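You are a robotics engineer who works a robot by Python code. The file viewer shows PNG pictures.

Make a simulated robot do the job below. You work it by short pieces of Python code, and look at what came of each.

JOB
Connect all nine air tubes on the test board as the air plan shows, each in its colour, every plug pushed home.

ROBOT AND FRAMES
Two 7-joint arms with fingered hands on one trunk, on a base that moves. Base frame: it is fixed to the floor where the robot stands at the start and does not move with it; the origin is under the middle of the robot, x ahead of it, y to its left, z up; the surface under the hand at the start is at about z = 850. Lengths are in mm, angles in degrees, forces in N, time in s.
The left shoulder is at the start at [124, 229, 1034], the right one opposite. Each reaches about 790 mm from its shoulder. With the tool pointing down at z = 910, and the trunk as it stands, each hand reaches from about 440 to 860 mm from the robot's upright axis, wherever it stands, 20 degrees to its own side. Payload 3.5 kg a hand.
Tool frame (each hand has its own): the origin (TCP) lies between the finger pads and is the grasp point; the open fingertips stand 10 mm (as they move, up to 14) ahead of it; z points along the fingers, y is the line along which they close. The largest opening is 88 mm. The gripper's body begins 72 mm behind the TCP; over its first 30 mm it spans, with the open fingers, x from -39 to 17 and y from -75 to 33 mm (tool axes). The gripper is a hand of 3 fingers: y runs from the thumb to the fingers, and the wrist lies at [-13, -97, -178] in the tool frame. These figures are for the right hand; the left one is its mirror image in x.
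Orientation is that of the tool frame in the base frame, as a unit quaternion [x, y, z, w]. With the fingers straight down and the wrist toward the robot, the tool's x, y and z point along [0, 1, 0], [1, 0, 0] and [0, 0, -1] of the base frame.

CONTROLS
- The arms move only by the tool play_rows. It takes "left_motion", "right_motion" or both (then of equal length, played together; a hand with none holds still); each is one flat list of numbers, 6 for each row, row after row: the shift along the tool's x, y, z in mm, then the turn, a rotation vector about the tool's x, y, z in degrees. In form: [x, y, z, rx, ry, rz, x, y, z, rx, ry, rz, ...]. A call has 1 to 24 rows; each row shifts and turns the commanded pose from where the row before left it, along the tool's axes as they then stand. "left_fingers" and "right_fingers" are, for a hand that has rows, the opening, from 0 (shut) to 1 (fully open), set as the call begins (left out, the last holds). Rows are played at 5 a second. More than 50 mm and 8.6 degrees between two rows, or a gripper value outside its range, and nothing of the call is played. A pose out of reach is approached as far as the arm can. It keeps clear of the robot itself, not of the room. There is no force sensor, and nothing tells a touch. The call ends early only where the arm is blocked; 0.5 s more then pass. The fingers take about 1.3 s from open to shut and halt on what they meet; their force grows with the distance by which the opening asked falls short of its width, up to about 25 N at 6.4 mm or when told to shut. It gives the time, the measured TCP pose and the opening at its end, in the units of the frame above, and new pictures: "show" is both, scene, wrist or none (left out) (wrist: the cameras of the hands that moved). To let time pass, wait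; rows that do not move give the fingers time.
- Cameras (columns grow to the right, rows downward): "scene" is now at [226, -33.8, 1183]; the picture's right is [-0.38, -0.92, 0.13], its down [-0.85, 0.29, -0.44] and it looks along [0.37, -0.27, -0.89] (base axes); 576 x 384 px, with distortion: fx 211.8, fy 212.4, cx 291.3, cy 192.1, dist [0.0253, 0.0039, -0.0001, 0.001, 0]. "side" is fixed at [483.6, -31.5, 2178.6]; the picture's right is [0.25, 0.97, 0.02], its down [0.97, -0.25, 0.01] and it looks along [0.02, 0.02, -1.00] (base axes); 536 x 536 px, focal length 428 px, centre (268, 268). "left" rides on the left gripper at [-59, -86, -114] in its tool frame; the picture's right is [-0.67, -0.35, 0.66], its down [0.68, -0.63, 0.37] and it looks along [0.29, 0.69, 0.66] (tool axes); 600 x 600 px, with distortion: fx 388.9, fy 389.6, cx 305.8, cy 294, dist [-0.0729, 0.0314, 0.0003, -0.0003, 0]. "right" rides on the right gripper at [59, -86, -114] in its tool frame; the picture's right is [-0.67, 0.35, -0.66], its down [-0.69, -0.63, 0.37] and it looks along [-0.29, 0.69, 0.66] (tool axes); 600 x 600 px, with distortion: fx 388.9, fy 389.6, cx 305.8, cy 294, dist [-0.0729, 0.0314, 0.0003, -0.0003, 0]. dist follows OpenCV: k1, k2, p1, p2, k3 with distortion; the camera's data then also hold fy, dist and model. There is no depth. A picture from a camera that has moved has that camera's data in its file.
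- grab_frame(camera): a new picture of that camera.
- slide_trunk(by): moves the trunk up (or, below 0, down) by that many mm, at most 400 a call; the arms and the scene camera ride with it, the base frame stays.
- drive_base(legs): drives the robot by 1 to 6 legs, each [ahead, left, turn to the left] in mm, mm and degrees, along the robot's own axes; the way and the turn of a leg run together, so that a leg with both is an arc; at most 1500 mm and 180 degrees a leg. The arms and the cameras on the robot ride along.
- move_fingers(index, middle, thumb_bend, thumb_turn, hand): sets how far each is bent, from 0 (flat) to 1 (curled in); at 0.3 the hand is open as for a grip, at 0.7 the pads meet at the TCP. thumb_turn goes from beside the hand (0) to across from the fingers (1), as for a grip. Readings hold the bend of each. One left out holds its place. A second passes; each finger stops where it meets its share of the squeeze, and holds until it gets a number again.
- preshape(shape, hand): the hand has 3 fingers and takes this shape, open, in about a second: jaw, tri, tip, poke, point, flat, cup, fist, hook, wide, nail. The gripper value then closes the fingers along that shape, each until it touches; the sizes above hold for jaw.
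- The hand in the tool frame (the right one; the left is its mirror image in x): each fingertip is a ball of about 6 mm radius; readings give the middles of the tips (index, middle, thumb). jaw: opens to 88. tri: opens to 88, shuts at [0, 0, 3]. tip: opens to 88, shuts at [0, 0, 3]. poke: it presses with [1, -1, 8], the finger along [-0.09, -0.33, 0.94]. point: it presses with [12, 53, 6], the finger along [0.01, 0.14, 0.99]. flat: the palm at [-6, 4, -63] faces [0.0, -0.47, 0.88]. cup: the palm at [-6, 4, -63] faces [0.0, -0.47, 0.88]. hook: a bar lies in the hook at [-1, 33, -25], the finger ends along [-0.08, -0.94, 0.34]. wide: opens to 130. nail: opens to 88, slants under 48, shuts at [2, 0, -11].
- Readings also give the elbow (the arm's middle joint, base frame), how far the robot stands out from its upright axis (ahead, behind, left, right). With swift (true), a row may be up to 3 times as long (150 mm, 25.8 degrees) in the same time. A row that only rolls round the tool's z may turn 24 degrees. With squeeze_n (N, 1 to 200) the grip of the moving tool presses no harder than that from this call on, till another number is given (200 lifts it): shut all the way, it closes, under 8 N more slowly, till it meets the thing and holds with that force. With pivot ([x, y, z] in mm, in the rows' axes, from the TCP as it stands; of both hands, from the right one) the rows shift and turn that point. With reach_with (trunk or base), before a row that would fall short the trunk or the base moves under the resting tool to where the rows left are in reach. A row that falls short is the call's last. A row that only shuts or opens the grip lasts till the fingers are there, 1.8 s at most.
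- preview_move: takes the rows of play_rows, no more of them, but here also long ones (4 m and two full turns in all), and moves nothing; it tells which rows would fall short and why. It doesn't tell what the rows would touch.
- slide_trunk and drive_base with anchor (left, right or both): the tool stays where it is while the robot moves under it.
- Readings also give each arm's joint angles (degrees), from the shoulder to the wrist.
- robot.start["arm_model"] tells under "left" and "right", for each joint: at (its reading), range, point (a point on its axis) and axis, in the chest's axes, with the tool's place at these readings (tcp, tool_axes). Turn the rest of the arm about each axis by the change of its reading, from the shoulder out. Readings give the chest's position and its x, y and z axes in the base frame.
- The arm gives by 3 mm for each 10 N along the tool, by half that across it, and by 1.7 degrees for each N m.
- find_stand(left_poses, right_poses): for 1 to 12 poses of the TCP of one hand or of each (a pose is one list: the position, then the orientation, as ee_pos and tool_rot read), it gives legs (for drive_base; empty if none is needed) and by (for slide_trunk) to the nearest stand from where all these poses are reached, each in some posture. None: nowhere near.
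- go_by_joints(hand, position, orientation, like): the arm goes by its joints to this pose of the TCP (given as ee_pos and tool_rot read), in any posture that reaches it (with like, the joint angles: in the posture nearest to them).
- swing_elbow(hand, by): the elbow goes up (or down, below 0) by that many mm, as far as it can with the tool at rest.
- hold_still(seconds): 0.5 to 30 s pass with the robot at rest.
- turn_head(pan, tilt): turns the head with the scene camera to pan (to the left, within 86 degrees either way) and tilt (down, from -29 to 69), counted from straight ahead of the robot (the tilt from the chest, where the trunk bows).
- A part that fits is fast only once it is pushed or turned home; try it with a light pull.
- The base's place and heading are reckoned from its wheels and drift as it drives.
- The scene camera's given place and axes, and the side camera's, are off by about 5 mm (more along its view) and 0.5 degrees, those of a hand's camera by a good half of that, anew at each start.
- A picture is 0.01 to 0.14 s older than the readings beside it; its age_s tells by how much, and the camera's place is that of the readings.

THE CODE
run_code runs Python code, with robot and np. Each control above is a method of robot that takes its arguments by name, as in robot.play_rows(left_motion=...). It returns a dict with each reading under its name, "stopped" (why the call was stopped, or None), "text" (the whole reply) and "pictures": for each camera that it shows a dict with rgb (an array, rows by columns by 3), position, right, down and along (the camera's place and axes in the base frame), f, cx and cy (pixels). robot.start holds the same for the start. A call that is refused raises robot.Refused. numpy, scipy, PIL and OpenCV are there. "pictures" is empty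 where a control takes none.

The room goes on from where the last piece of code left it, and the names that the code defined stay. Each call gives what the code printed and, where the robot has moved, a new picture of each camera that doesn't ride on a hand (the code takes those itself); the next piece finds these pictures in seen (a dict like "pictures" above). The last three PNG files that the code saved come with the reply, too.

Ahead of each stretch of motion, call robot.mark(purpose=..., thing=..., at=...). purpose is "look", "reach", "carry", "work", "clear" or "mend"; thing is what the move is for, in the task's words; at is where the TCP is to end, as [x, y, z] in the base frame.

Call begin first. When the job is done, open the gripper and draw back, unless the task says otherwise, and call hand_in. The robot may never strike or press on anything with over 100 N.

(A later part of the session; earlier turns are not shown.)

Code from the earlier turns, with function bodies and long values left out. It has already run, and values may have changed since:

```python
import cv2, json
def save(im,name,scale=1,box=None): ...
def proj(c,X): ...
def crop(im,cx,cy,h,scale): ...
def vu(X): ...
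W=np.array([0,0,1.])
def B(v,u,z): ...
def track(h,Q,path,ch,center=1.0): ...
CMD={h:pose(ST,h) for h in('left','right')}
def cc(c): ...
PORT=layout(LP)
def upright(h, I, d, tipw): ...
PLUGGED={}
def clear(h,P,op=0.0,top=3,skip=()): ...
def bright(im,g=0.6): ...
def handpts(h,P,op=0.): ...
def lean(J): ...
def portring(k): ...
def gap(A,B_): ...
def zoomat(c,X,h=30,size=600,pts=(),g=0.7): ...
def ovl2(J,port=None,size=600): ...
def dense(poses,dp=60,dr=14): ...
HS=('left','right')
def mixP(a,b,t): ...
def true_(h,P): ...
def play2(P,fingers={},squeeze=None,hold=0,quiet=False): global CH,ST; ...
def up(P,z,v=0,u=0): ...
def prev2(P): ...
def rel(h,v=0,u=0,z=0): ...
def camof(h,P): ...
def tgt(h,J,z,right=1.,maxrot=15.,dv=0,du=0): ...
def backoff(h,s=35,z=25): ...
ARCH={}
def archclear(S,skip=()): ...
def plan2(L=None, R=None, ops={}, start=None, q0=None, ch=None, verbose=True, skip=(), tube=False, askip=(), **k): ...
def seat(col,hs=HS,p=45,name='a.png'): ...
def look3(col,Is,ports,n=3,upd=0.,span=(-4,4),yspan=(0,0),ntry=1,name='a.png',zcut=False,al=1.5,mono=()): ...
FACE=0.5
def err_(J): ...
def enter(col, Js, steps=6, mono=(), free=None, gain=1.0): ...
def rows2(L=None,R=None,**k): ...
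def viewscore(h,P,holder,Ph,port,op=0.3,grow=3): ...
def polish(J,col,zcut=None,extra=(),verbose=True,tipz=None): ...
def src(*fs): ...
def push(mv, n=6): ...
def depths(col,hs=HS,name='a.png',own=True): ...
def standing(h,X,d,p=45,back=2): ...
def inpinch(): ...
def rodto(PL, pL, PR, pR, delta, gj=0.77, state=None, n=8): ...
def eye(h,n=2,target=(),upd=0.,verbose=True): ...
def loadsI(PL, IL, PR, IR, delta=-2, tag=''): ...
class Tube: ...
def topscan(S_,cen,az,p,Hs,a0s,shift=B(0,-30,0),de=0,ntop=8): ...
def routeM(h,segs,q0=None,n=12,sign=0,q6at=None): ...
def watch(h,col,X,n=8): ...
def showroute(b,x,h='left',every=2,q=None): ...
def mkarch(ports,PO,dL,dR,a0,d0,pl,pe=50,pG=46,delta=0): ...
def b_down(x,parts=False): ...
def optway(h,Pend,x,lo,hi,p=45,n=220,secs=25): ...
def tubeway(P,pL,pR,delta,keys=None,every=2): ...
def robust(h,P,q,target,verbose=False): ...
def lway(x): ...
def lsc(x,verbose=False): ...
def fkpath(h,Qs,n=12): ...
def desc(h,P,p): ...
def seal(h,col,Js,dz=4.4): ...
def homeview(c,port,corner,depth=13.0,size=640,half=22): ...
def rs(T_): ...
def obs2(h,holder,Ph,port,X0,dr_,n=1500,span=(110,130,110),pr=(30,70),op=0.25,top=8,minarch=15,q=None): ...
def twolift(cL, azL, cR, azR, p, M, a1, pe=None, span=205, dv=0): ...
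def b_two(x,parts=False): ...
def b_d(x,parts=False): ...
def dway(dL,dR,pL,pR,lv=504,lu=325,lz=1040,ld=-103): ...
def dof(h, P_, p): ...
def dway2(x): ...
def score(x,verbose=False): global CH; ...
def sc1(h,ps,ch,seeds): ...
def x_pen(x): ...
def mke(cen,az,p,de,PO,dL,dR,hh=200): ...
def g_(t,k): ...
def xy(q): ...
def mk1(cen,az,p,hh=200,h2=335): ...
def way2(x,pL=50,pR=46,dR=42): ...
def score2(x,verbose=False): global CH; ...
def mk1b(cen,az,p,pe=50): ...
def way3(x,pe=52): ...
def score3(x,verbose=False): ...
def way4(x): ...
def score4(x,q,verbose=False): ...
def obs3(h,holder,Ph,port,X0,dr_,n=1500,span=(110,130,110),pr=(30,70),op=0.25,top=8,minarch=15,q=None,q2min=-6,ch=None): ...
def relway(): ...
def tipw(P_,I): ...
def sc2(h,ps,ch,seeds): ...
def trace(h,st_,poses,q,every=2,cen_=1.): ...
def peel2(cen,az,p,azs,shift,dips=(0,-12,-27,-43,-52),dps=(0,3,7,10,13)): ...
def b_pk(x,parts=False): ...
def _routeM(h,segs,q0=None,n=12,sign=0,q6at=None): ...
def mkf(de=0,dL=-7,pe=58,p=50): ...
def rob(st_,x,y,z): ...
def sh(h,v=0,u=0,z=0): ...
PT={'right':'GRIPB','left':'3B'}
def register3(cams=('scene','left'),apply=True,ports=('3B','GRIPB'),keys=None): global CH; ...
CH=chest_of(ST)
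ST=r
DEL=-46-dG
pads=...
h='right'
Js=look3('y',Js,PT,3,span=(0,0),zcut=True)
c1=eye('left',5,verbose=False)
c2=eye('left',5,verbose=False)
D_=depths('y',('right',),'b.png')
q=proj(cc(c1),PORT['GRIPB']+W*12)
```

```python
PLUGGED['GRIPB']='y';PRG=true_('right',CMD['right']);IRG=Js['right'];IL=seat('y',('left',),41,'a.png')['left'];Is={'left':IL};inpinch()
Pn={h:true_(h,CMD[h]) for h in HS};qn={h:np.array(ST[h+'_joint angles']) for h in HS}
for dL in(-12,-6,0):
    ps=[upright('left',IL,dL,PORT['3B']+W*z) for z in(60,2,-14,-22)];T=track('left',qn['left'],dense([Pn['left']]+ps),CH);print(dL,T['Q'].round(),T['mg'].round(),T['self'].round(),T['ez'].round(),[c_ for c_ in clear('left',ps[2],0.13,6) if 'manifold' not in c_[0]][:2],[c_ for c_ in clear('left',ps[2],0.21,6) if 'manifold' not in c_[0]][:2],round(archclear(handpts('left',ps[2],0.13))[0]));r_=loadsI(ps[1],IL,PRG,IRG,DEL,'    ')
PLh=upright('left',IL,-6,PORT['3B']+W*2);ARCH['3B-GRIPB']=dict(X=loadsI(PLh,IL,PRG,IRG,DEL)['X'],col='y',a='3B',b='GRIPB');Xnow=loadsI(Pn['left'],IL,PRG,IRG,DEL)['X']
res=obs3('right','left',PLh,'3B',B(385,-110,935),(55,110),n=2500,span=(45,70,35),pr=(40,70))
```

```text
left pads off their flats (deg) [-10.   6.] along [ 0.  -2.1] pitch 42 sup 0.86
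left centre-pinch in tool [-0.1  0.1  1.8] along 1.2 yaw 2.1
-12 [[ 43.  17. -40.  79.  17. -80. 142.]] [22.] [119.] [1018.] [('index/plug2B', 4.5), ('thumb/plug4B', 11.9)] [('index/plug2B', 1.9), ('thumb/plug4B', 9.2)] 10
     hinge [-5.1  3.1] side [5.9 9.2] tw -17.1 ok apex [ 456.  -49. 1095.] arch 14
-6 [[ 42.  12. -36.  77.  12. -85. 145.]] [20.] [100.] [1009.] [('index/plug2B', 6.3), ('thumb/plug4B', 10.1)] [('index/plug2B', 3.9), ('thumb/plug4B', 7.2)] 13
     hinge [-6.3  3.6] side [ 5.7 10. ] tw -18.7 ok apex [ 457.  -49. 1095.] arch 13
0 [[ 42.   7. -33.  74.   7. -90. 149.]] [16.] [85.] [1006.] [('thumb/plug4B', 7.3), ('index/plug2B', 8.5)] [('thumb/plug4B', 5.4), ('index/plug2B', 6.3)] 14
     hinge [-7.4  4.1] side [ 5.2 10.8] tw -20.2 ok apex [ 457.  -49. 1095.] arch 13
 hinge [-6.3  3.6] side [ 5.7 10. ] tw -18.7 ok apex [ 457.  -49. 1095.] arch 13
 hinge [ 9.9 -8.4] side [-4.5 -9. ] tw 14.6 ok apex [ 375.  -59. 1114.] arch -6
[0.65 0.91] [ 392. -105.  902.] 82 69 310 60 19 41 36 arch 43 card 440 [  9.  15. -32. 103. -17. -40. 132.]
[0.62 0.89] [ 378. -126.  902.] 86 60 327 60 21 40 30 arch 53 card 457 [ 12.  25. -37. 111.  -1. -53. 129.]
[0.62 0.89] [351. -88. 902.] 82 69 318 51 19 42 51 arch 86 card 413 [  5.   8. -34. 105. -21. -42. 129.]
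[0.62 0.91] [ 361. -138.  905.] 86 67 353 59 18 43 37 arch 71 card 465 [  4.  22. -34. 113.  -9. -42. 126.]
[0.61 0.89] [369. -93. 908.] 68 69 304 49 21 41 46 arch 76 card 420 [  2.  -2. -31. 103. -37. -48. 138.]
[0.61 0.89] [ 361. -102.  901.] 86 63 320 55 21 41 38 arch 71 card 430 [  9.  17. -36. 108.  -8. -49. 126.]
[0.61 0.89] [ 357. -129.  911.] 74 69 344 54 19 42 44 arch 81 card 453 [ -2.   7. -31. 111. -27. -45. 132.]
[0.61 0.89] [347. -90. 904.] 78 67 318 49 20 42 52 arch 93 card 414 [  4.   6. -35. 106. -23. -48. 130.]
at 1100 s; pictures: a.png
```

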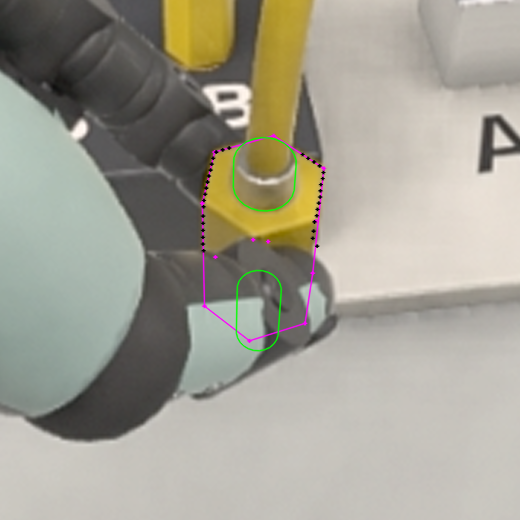

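```python
for X,d,p in(((385,-108,908),82,66),((380,-100,905),84,68),((392,-105,905),82,68),((388,-95,905),80,68)):
    Po=standing('right',B(*X),d,p);k=cc(camof('right',Po));print(X,np.round(viewscore('right',Po,'left',PLh,'3B',0.25),2),proj(k,PORT['3B']+W*np.array([[0],[45],[80]])).round().tolist(),clear('right',Po,0.25,1),track('right',qn['right'],dense([Pn['right'],Po]),CH)['Q'].round())
Po=standing('right',B(386,-104,906),84,68);Ph=upright('left',IL,-6,PORT['3B']+W*42)
def fway():
    Pn={h:true_(h,CMD[h]) for h in HS};bo=backoff('right',40,14)
    return [mixP(Pn['left'],Ph,0.15),up(mixP(Pn['left'],Ph,0.45),12),up(mixP(Pn['left'],Ph,0.85),12),Ph],[backoff('right',20,8),bo,(B(400,-185,920),bo[1]),Po]
Lw,Rw=fway();A3=ARCH.pop('3B-GRIPB');P,info,qe=plan2(Lw,Rw,ops={'right':0.26},skip=('plugGRIPB',));print([clear('right',p_,0.26,1)[0] for p_ in P['right']]);print([clear('left',p_,0.13,1)[0] for p_ in P['left']][-4:])
st=None
for pl,pr in zip(P['left'],P['right']):
    r_=rodto(pl,42,PRG,65,DEL,2.,state=st,n=3 if st else 12);st=r_['state'];print(vu(pl[0]).round(),'hinge',r_['hinge'].round(),'side',r_['side'].round(),'tw %.0f'%r_['tw'],'arch',round(archclear((r_['X'][2:-2],np.full(len(r_['X'])-4,3.)))[0]),'right hand',round(gap((r_['X'][:-4],np.full(len(r_['X'])-4,3.)),handpts('right',pr,0.26))))
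```

```text
(385, -108, 908) [  0.89 314.93  58.67  21.4 ] [[89.0, 338.0], [46.0, 289.0], [7.0, 244.0]] [('index/grip', 42.5)] [[ 10.  17. -34. 107. -11. -47. 131.]]
(380, -100, 905) [  0.89 313.24  58.1   20.34] [[110.0, 329.0], [69.0, 280.0], [32.0, 236.0]] [('middle/board', 39.5)] [[ 10.  17. -35. 105. -13. -42. 131.]]
(392, -105, 905) [  0.91 310.01  59.82  20.56] [[89.0, 348.0], [44.0, 299.0], [3.0, 254.0]] [('index/grip', 34.9)] [[ 10.  16. -33. 104. -14. -43. 131.]]
(388, -95, 905) [  0.89 302.44  57.28  21.1 ] [[95.0, 348.0], [49.0, 298.0], [8.0, 253.0]] [('index/grip', 38.8)] [[ 10.  13. -33. 103. -17. -45. 132.]]
   left {'err': 0.0, 'mg': 27, 'ez': 1023, 'card': 176, 'self': 112, 'clear': ('index/plug2B', 33.5, 11), 'q': [45, 13, -32, 85, 20, -97, 144], 'arch': (19, '2B-LIFTA', 11), 'archend': 19}
   right {'err': 0.0, 'mg': 31, 'ez': 931, 'card': 437, 'self': 20, 'clear': ('thumb/grip', 11.4, 1), 'q': [6, 9, -26, 105, -6, -38, 112], 'arch': (72, '3A-GRIPA', 11), 'archend': 72}
   {'gap': (117, 11), 'rows': 11}
[('index/plugGRIPB', 4.4), ('index/plugGRIPB', 4.1), ('index/plugGRIPB', 11.7), ('index/plugGRIPB', 18.7), ('thumb/grip', 21.5), ('index/grip', 24.0), ('index/grip', 23.3), ('index/grip', 22.8), ('index/grip', 28.2), ('index/grip', 35.2), ('index/plugGRIPB', 38.1), ('middle/board', 40.1)]
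[('thumb/plug4B', 47.2), ('thumb/plug4B', 41.7), ('index/plug2B', 36.6), ('index/plug2B', 33.4)]
[330.  32. 969.] hinge [10. -9.] side [-2. -7.] tw 13 arch 74 right hand 73
[335.  34. 969.] hinge [ 9. -9.] side [-1. -6.] tw 11 arch 72 right hand 75
[346.  38. 970.] hinge [ 9. -8.] side [ 1. -3.] tw 8 arch 66 right hand 79
[357.  42. 973.] hinge [ 9. -8.] side [ 3. -1.] tw 5 arch 61 right hand 81
[368.  46. 977.] hinge [ 9. -7.] side [5. 2.] tw 1 arch 56 right hand 83
[380.  50. 980.] hinge [ 9. -5.] side [7. 5.] tw -2 arch 51 right hand 82
[391.  54. 980.] hinge [ 8. -4.] side [9. 7.] tw -6 arch 45 right hand 81
[402.  58. 980.] hinge [ 6. -2.] side [11.  9.] tw -9 arch 39 right hand 81
[413.  62. 980.] hinge [ 5. -0.] side [12. 11.] tw -12 arch 33 right hand 83
[424.  66. 976.] hinge [2. 1.] side [12. 13.] tw -16 arch 27 right hand 80
[431.  69. 971.] hinge [0. 3.] side [12. 14.] tw -18 arch 23 right hand 75
[435.  70. 968.] hinge [-1.  3.] side [12. 14.] tw -19 arch 21 right hand 74
at 1100 s; pictures: none, as the robot has not moved
```

```python
Po=standing('right',B(388,-112,909),91,65);k=cc(camof('right',Po));print(np.round(viewscore('right',Po,'left',PLh,'3B',0.25),2),proj(k,PORT['3B']+W*np.array([[0],[45],[80]])).round().tolist())
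Lw,Rw=fway();P,info,qe=plan2(Lw,Rw,ops={'right':0.26},skip=('plugGRIPB',))
if viewscore('right',Po,'left',PLh,'3B',0.25)[0]>0.85 and info['right']['self']>30 and prev2(P):
    robot.mark(purpose='clear',thing='yellow plug in GRIP B',at=[float(x) for x in Po[0]])
    rows2(None,[rel('right',0,0,-2)],fingers={'right':0.27},quiet=True)
    robot.mark(purpose='carry',thing='last yellow plug, for port 3B',at=[float(x) for x in Ph[0]])
    Lw,Rw=fway();P,info,qe=plan2(Lw,Rw,ops={'right':0.26},skip=('plugGRIPB',),verbose=False);play2(P);print(ST['left_fingertips'])
    Js=look3('y',{'left':IL},PT,3);pads('left',Js['left'])
```

```text
[  0.85 322.45  62.88  21.35] [[113.0, 312.0], [75.0, 263.0], [41.0, 219.0]]
   left {'err': 0.0, 'mg': 27, 'ez': 1023, 'card': 176, 'self': 113, 'clear': ('index/plug2B', 33.5, 11), 'q': [45, 13, -33, 85, 20, -97, 145], 'arch': (19, '2B-LIFTA', 11), 'archend': 19}
   right {'err': 0.0, 'mg': 31, 'ez': 945, 'card': 445, 'self': 63, 'clear': ('thumb/grip', 11.4, 1), 'q': [10, 19, -30, 106, 7, -40, 110], 'arch': (73, '3A-GRIPA', 11), 'archend': 73}
   {'gap': (126, 11), 'rows': 11}
every row is in reach
left vu [432.8  68.8 969.7] meas-cmd(vu) [-1.8 -0.7  3.2] rot [-0.3  0.3  0.1] w 11.2 q [  52   23  -48   86   33 -100  159] elbow [  34.8   95.1 1063.4] t 1104.2 stopped: None
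right vu [ 388.  -115.7  913.1] meas-cmd(vu) [ 1.4 -1.7  2.2] rot [ 0.2  0.3 -0.3] w 24.7 q [ 20  34 -45 108  -6 -43 142] elbow [ 207.3 -575.7  983.1] t 1104.2 stopped: None
[[-1.4, 10.5, 3.1], [7.5, -1.6, -49.8], [-0.4, -10.9, 2.2]]
left tip-3B [-3.1 -0.6 40.7] (coarse [-3.5 -1.1 40.7] ) lean [-3.7 -1.2] p 45.7 yaw 0.2 along 2.3 sup [0.64 0.92] med 0.15 true-cmd [-1.7  0.4  1.4] nfix 1 1
left pads: across [10.4 11.1] sideways [-1.3  1.5] along [-2.8 -2.8] c [0.1 0.1 5.6]
at 1104 s; pictures: scene, side, a.png
```

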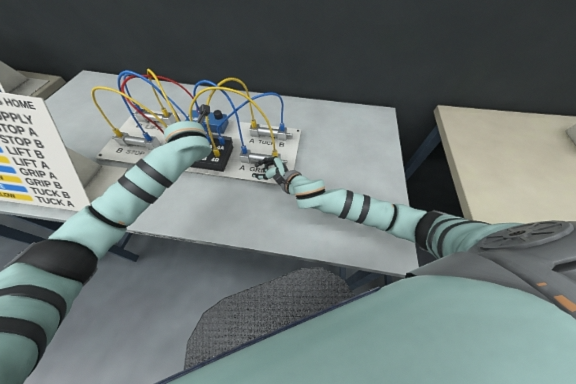

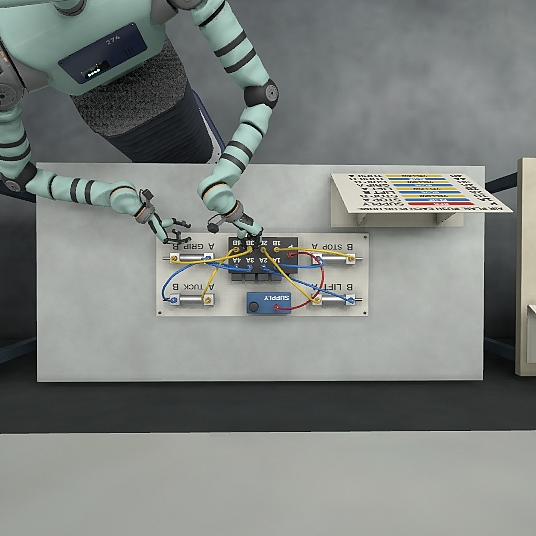

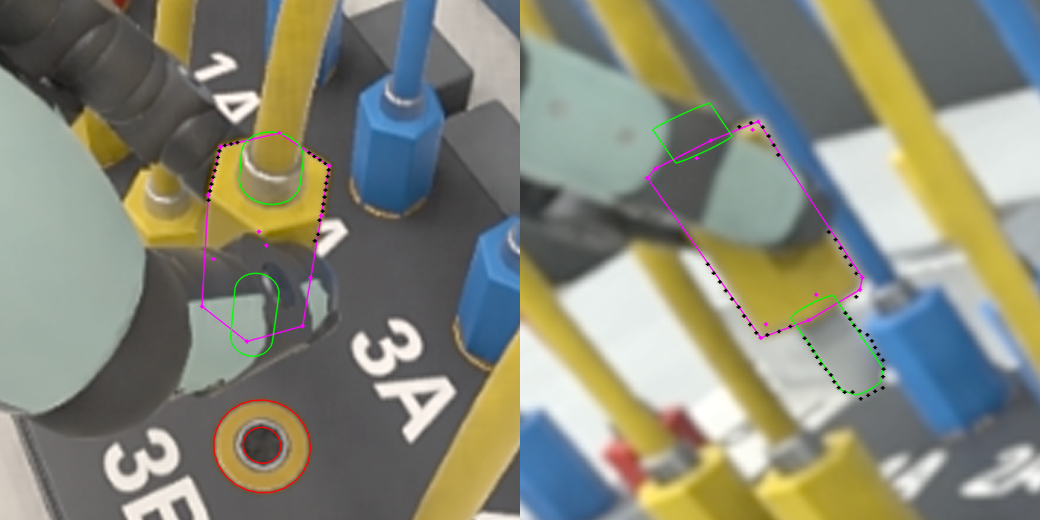

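```python
h='left';T_=tgt(h,Js[h],FACE+4,0.85);a=true_(h,CMD[h]);T=track(h,ST['left_joint angles'],dense([a,T_,up(T_,-28)]),CH,0.3);print(T['Q'].round(),T['mg'].round(),[c_ for c_ in clear('left',up(T_,-18),0.13,6) if 'manifold' not in c_[0]][:2])
robot.mark(purpose='work',thing='yellow plug into port 3B',at=[float(x) for x in PORT['3B']+W*16])
if prev2({h:[a,mixP(a,T_,0.5),T_,up(T_,-28)]}):
    rows2([(mixP(a,T_,0.5)[0]+(T_[0]-a[0])*np.array([0.3,0.3,0]),mixP(a,T_,0.7)[1]),up(T_,5),T_],None)
    Js=look3('y',Js,PT,3);pads(h,Js[h])
```

```text
[[ 47.  19. -50.  77.  18. -84. 159.]] [13.] [('index/plug2B', 6.3), ('thumb/plug4B', 9.7)]
every row is in reach
left vu [433.6  69.4 933.1] meas-cmd(vu) [-2.5 -0.2  2.9] rot [-0.1  0.  -0.3] w 11.2 q [ 46  18 -44  82  19 -90 155] elbow [  15.6   70.2 1030.7] t 1105.6 stopped: None
left tip-3B [-0.3 -0.5  4.7] (coarse [-1.2 -2.   5.1] ) lean [-2.  -2.5] p 47.0 yaw -1.7 along 2.9 sup [0.67 0.78] med 0.11 true-cmd [-1.5  0.8  2.2] nfix 1 1
left pads: across [10.  11.4] sideways [-1.4  1.7] along [-3.7 -3. ] c [0.5 0.3 6.1]
at 1106 s; pictures: scene, side, a.png
```

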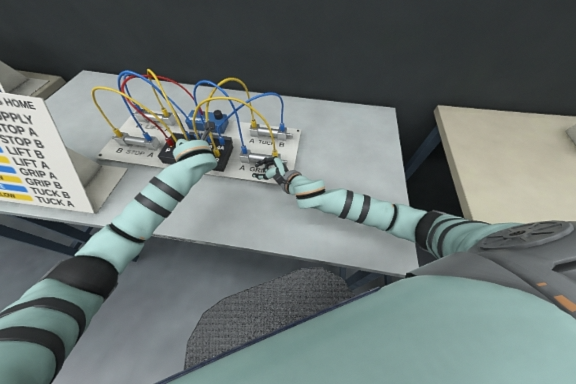

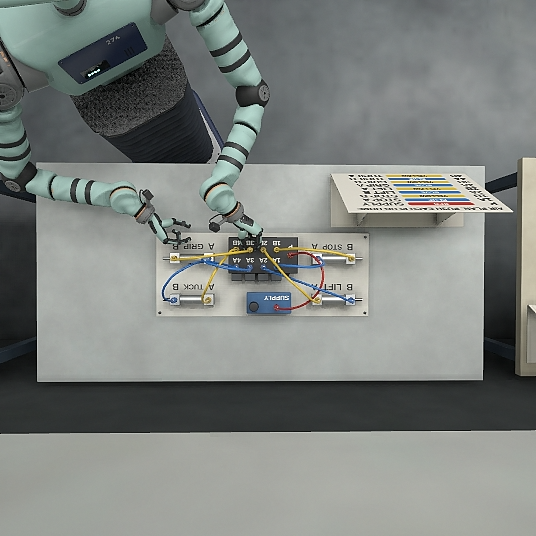

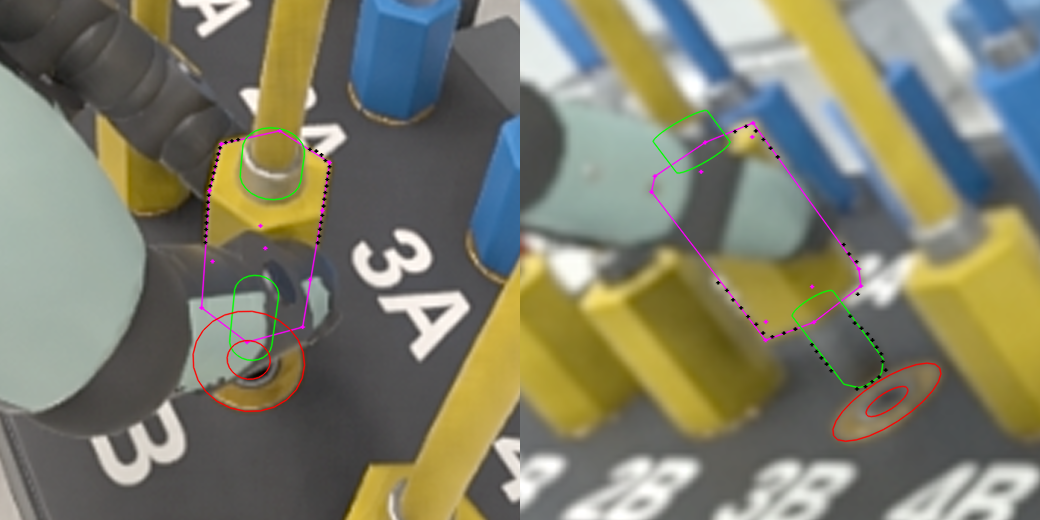

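```python
print(FACE, PORT['3B'])
w=[tgt(h,Js[h],FACE+1.5,0.7)]
robot.mark(purpose='carry',thing='yellow tube plug into port 3B',at=[float(x) for x in w[-1][0]])
rows2(w,None)
Js.update(look3('y',{'left':Js['left']},PT,3,span=(0,0)))
```

```text
0.5 [441.49218801 -43.61306025 896.4760701 ]
left vu [433.3  70.3 930.4] meas-cmd(vu) [-2.4  1.1  3. ] rot [-0.1  0.3 -0.1] w 11.2 q [ 44  18 -44  82  14 -89 155] elbow [  13.7   69.1 1026. ] t 1106.2 stopped: None
left tip-3B [-0.4  1.2  2.2] (coarse [-0.7  0.8  2.5] ) lean [-0.3  0. ] p 46.7 yaw -1.0 along 3.0 sup [0.6  0.65] med 0.13 true-cmd [-2.1  1.3  2.6] nfix 1 1
at 1106 s; pictures: scene, side, a.png
```

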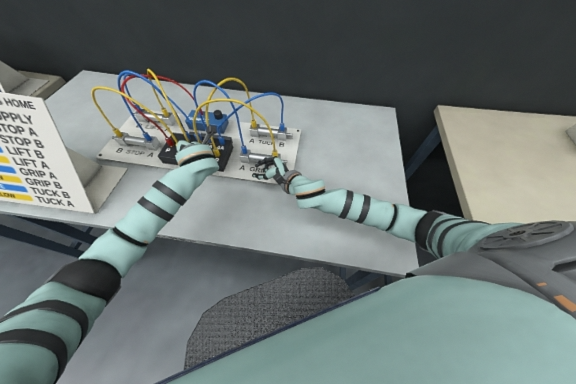

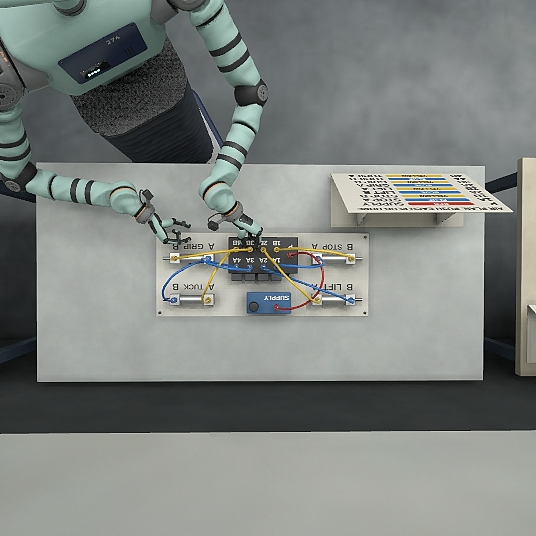

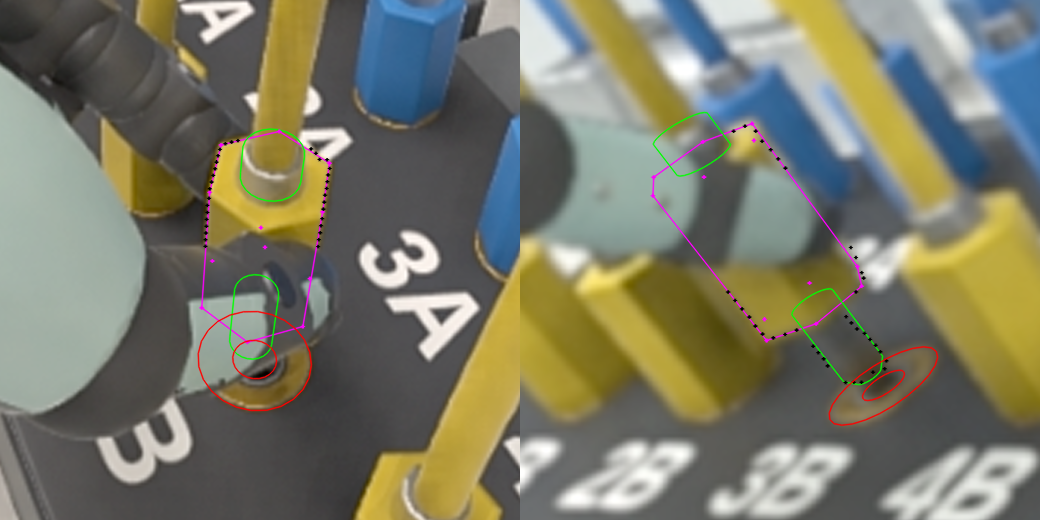

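```python
Js.update(look3('y',{'left':Js['left']},PT,5,span=(0,0)))
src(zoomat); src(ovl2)
```

```text
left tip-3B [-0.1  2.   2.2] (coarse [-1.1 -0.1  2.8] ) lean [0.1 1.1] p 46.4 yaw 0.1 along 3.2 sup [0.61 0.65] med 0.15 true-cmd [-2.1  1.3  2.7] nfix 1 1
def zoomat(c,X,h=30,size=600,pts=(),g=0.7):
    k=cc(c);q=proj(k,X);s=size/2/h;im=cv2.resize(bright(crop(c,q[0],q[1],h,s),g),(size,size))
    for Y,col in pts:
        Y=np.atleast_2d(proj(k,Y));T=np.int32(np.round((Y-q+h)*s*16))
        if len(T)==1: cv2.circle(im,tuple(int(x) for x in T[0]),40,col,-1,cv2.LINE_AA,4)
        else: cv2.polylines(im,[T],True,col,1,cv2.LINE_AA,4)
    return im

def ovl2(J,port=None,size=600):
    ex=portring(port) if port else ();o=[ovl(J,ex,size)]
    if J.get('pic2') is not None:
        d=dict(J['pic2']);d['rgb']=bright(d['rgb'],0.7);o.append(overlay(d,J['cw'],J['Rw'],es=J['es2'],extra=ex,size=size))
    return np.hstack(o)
at 1106 s; pictures: a.png
```

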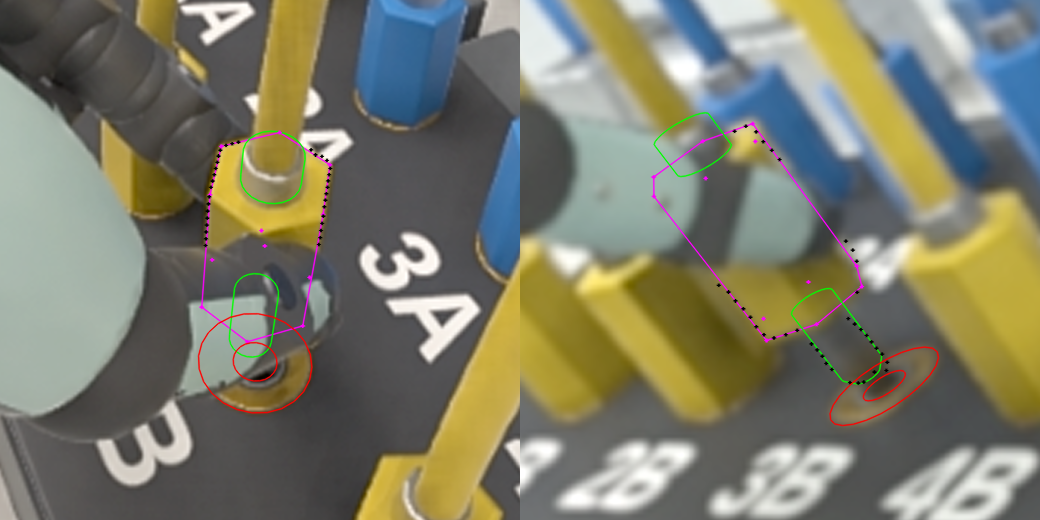

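```python
C={k:eye(k,6,tuple(PT.values()),0.,False) for k in HS}
J=Js['left']
ims=[]
for k in HS:
    a=zoomat(C[k],PORT['3B']+W*3,35,600)
    b=zoomat(C[k],PORT['3B']+W*3,35,600,pts=[(r,(255,0,0)) for r in portring('3B')]+[(J['tw'],(0,255,0))])
    ims.append(np.hstack([a,b]))
    print(k,vu(C[k]['position']-PORT['3B']))
save(np.vstack(ims),'a.png')
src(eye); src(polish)
```

```text
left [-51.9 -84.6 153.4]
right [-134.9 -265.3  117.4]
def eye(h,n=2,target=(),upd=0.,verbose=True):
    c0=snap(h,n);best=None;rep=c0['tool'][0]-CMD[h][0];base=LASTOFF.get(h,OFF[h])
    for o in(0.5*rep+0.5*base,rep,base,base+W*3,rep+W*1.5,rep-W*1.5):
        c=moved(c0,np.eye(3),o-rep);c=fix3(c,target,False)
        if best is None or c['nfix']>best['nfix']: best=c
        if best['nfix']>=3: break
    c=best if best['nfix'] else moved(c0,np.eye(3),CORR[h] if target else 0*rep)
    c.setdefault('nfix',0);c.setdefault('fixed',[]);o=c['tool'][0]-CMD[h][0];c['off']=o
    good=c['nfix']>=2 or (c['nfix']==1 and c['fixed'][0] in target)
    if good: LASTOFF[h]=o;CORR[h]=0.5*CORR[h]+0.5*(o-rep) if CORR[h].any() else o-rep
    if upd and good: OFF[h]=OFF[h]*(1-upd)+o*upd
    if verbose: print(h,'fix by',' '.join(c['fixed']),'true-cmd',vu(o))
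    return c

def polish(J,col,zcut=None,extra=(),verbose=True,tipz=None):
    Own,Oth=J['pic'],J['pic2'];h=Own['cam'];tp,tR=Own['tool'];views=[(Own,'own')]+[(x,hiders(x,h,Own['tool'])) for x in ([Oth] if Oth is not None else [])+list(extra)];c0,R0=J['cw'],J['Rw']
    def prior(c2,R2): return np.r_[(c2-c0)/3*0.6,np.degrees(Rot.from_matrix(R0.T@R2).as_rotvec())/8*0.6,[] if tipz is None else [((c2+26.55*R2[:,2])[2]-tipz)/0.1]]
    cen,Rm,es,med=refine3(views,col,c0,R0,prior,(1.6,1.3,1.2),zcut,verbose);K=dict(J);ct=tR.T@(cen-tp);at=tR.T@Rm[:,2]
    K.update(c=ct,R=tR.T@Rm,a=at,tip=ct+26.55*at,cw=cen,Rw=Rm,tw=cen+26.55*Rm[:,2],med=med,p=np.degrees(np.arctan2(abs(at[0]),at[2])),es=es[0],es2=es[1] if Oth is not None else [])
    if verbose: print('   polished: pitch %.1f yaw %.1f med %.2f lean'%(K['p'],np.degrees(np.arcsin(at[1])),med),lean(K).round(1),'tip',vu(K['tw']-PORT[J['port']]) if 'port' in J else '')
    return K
at 1106 s; pictures: a.png
```

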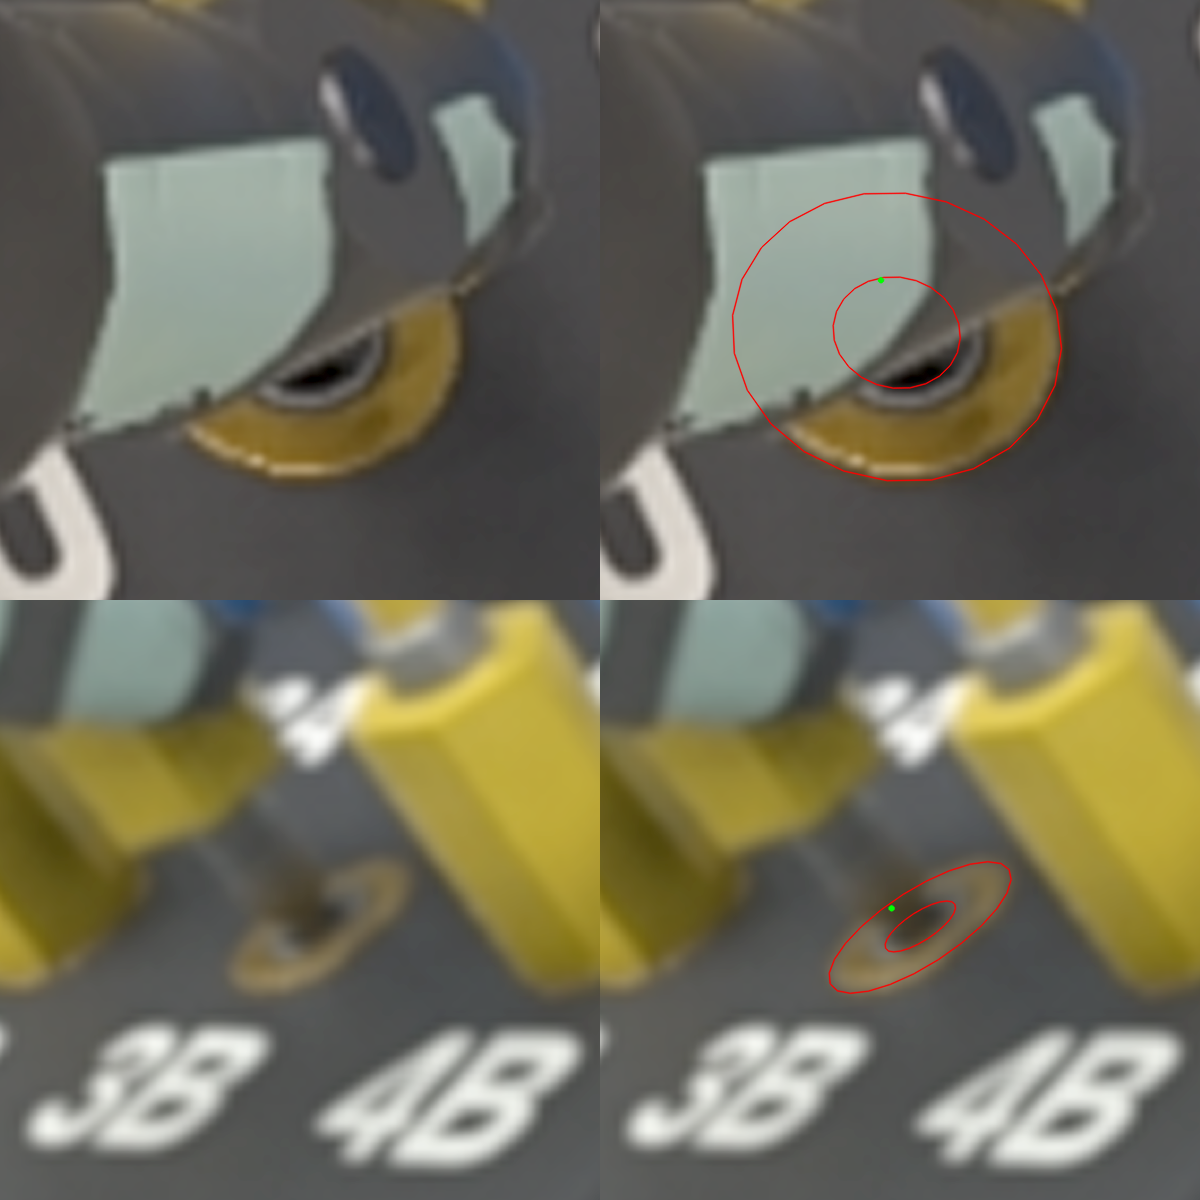

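```python
R_=[]
J0=Js['left']
for i in range(4):
    K=look3('y',{'left':J0},PT,4,span=(0,0),name=None)['left'];R_.append(np.r_[vu(K['tw']-PORT['3B']),lean(K),vu(K['cw']-PORT['3B'])])
print(np.round(R_,2));print(np.mean(R_,0).round(2))
a=zoomat(C['left'],J['cw']+W*8,50,700,g=0.9);b=zoomat(C['right'],J['cw']-W*5,40,700,g=0.6)
save(np.hstack([a,b]),'a.png')
```

```text
left tip-3B [-0.3  1.5  2.2] (coarse [-0.9  0.4  2.7] ) lean [-0.3  0.2] p 46.8 yaw -0.8 along 3.3 sup [0.59 0.63] med 0.14 true-cmd [-2.1  1.3  2.7] nfix 1 1
left tip-3B [-0.4  1.3  2.2] (coarse [-1.   0.5  2.6] ) lean [-0.5  0. ] p 47.0 yaw -1.0 along 3.3 sup [0.59 0.63] med 0.14 true-cmd [-2.1  1.2  2.8] nfix 1 1
left tip-3B [-0.6  0.8  2.2] (coarse [-0.6  1.   2.5] ) lean [-0.7 -0.8] p 47.1 yaw -1.8 along 3.3 sup [0.59 0.63] med 0.19 true-cmd [-2.1  1.2  2.8] nfix 1 1
left tip-3B [-1.   0.1  2.2] (coarse [-0.8  0.6  2.5] ) lean [-1.5 -2. ] p 47.8 yaw -3.1 along 3.2 sup [0.61 0.66] med 0.15 true-cmd [-2.1  1.2  2.8] nfix 1 1
[[-0.3   1.5   2.2  -0.32  0.21 -0.2   1.4  28.7 ]
 [-0.4   1.3   2.2  -0.51  0.03 -0.2   1.3  28.7 ]
 [-0.6   0.8   2.2  -0.72 -0.8  -0.2   1.2  28.7 ]
 [-1.    0.1   2.2  -1.46 -2.05 -0.3   1.   28.8 ]]
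[-0.57  0.92  2.2  -0.75 -0.65 -0.23  1.23 28.72]
at 1106 s; pictures: a.png
```

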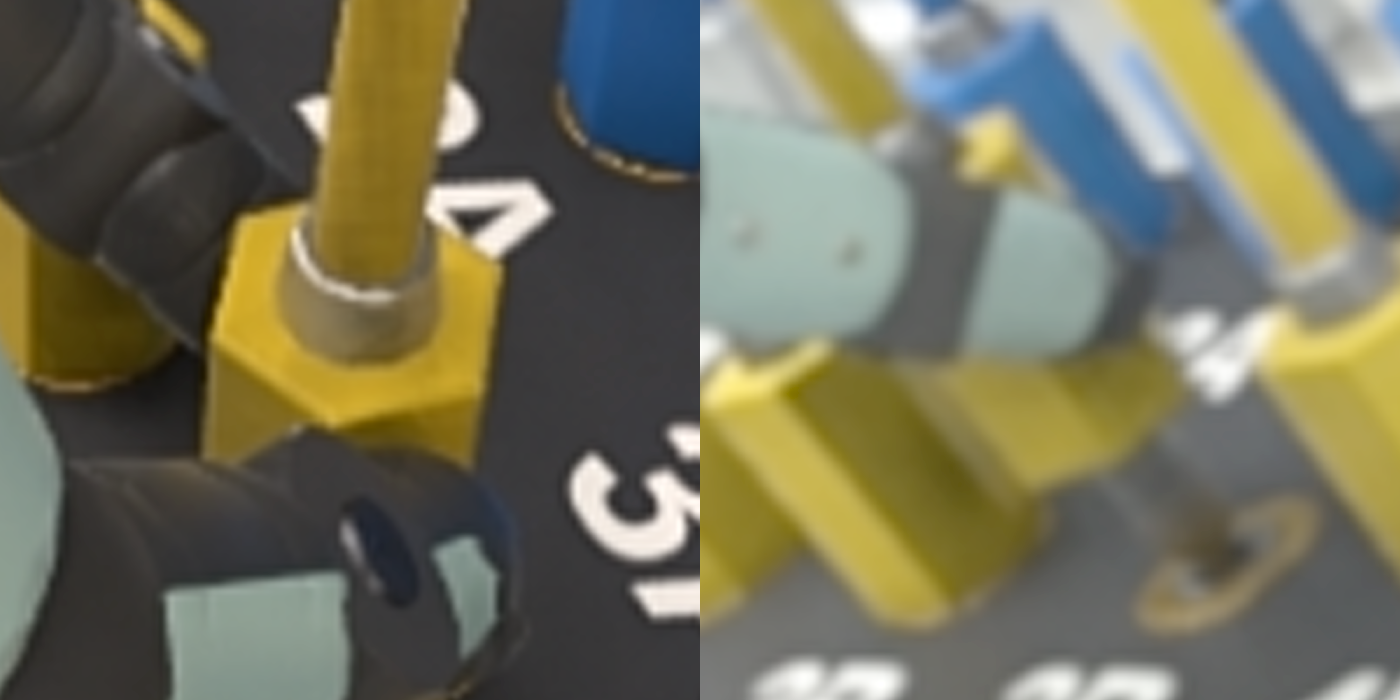

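```python
w=[rel(h,0.55,-0.85,-1.0),rel(h,0.55,-0.85,-2.3),rel(h,0.55,-0.85,-3.7)]
robot.mark(purpose='work',thing='yellow tube plug into port 3B',at=[float(x) for x in w[-1][0]])
rows2(w,None)
Js.update(look3('y',{'left':Js['left']},PT,4,span=(0,0),zcut=True))
C={k:eye(k,4,tuple(PT.values()),0.,False) for k in HS}
save(np.hstack([zoomat(C[k],PORT['3B']+W*8,45,600) for k in HS]),'b.png')
```

```text
left vu [433.9  69.1 926.5] meas-cmd(vu) [-2.3  0.7  2.8] rot [-0.2  0.2  0.1] w 11.5 q [ 43  16 -42  82  12 -88 153] elbow [  12.3   57.  1018.7] t 1107.0 stopped: None
left tip-3B [1.8 1.1 0.2] (coarse [1.5 0.5 0.3] ) lean [3.1 1.1] p 43.6 yaw 0.3 along 2.1 sup [0.67 0.72] med 0.14 true-cmd [-2.1  1.8  3.1] nfix 1 1
at 1107 s; pictures: scene, side, a.png, b.png
```

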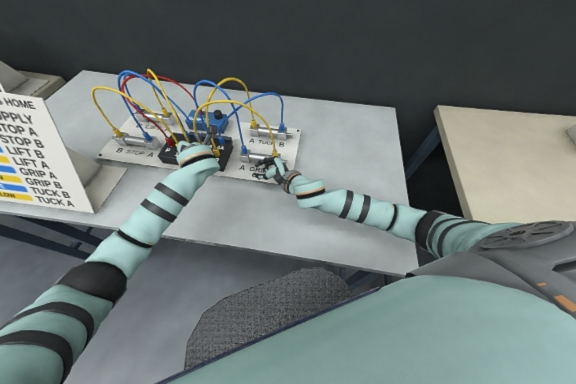

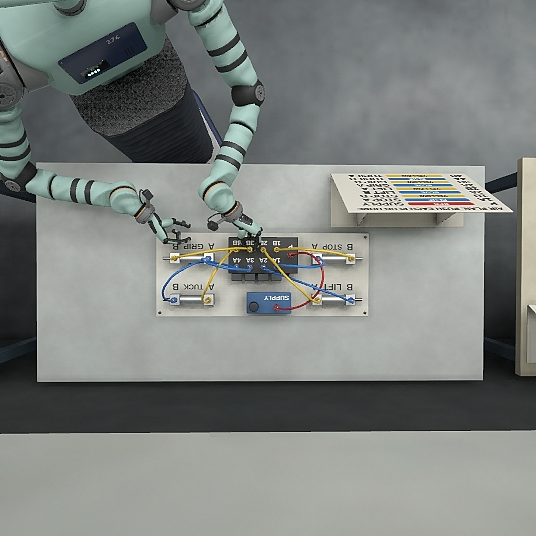

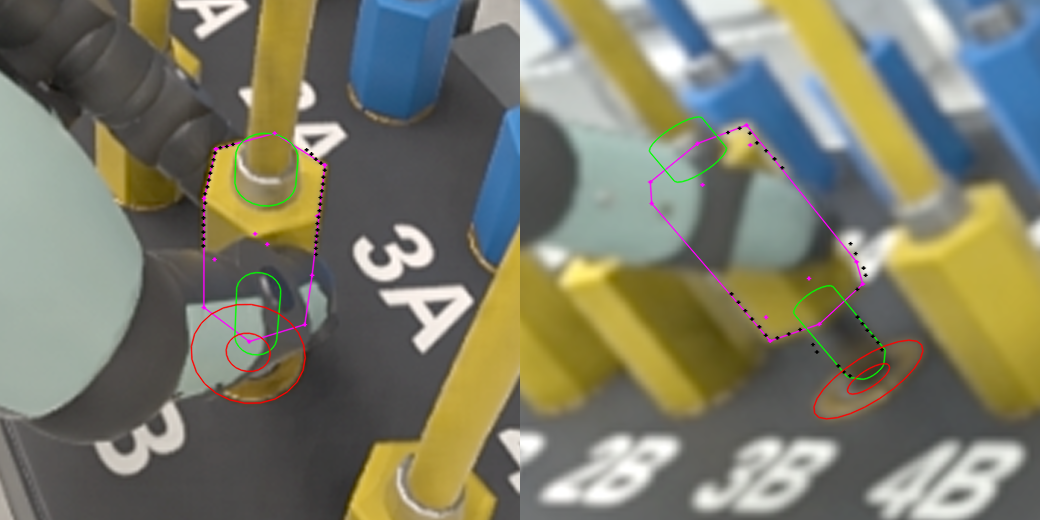

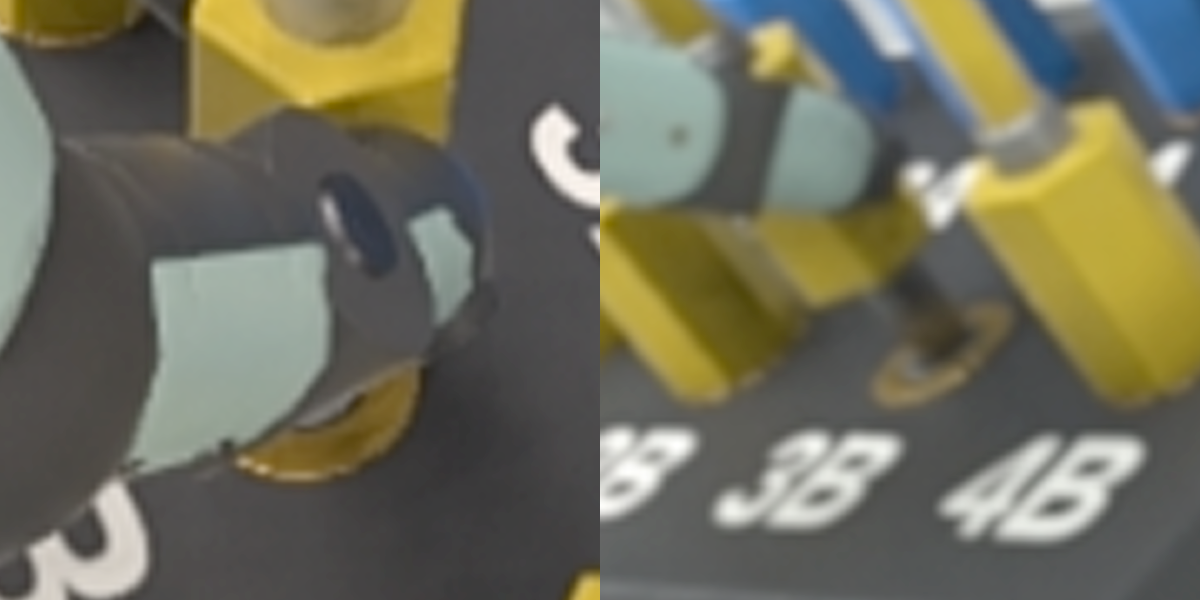

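```python
R_=[]
J0=Js['left']
for i in range(4):
    K=look3('y',{'left':J0},PT,4,span=(0,0),name=None)['left'];R_.append(np.r_[vu(K['tw']-PORT['3B']),lean(K),vu(K['cw']-PORT['3B'])])
print(np.round(R_,2));print(np.mean(R_,0).round(2))
C={k:eye(k,10,tuple(PT.values()),0.,False) for k in HS}
a=zoomat(C['right'],PORT['3B']+W*4,20,700,g=0.6);b=zoomat(C['right'],PORT['3B']+W*4,20,700,g=0.6,pts=[(r,(255,0,0)) for r in portring('3B')]+[(PORT['3B'],(255,0,0)),(K['tw'],(0,255,0))])
save(np.hstack([a,b]),'a.png');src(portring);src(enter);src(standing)
```

```text
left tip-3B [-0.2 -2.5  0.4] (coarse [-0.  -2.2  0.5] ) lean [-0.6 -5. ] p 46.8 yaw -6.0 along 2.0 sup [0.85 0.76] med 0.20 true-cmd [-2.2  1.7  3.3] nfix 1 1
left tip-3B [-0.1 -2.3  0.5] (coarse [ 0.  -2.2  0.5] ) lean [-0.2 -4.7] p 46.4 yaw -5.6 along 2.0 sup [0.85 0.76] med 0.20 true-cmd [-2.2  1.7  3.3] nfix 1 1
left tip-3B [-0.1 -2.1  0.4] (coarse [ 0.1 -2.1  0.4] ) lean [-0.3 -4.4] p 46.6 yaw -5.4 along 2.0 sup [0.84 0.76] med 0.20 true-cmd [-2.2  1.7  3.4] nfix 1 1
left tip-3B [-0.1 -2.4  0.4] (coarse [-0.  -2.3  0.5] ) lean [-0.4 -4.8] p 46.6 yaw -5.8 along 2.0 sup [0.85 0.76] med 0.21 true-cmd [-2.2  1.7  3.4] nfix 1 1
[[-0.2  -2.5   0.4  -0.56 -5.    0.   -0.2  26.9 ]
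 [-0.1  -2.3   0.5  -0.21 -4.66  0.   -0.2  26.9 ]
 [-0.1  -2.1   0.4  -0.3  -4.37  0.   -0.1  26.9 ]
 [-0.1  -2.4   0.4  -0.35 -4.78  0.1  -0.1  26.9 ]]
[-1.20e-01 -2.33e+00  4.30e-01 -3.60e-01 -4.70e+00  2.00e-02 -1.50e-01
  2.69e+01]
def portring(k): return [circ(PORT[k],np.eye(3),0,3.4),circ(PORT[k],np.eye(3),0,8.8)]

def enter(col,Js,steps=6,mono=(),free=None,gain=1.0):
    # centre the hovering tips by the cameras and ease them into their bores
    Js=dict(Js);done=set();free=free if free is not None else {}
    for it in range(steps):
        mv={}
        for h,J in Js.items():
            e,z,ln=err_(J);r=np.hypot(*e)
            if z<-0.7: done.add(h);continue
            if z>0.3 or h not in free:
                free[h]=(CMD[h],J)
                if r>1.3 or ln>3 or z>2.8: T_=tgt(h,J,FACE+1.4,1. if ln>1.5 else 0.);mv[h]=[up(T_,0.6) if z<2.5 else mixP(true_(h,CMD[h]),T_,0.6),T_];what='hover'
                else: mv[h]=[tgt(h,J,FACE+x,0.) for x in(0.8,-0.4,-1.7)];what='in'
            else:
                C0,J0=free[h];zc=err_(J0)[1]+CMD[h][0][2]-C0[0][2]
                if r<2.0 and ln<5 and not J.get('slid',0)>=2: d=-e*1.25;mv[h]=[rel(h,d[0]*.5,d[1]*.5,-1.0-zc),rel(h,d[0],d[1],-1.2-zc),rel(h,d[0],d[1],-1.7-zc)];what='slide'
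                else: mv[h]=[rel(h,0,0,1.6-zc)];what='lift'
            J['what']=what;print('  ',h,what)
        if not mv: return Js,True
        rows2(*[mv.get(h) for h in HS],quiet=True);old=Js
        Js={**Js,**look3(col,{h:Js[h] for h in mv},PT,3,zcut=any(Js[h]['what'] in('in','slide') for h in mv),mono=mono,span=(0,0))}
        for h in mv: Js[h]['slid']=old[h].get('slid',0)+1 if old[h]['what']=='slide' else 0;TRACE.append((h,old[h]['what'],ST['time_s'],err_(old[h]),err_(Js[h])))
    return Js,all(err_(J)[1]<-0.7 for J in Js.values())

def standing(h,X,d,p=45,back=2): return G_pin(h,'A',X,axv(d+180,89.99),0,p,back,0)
at 1107 s; pictures: a.png
```

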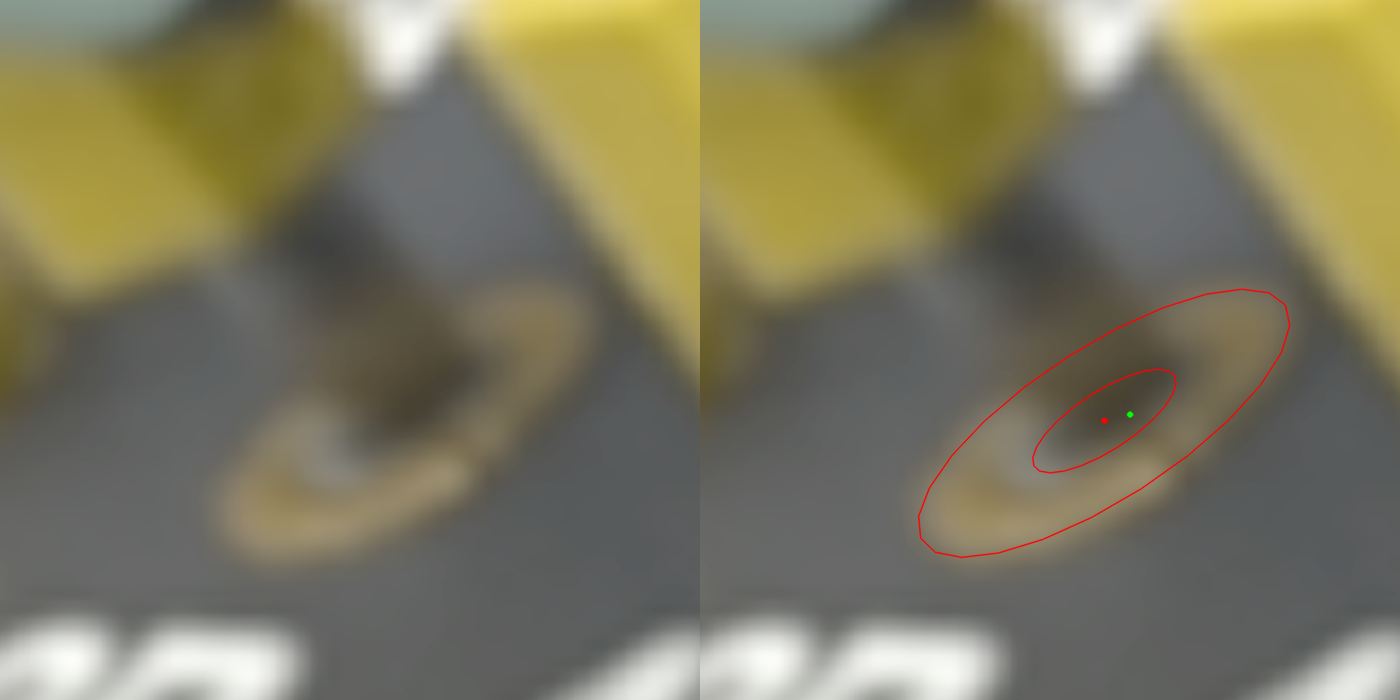

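```python
Js.update(look3('y',{'left':K},PT,6,span=(0,0),yspan=(-3,3),ntry=3))
J=Js['left'];pads(h,J)
save(ovl2(J,'3B',750),'a.png')
```

```text
left tip-3B [-0.2 -2.2  0.4] (coarse [-0.2 -2.5  0.6] ) lean [-0.4 -4.5] p 46.6 yaw -5.5 along 2.0 sup [0.84 0.76] med 0.18 true-cmd [-2.2  1.7  3.4] nfix 1 1
left pads: across [10.5 10.9] sideways [-1.2  1.7] along [-3.6 -1.4] c [-0.1 -0.3  5.4]
at 1107 s; pictures: a.png
```

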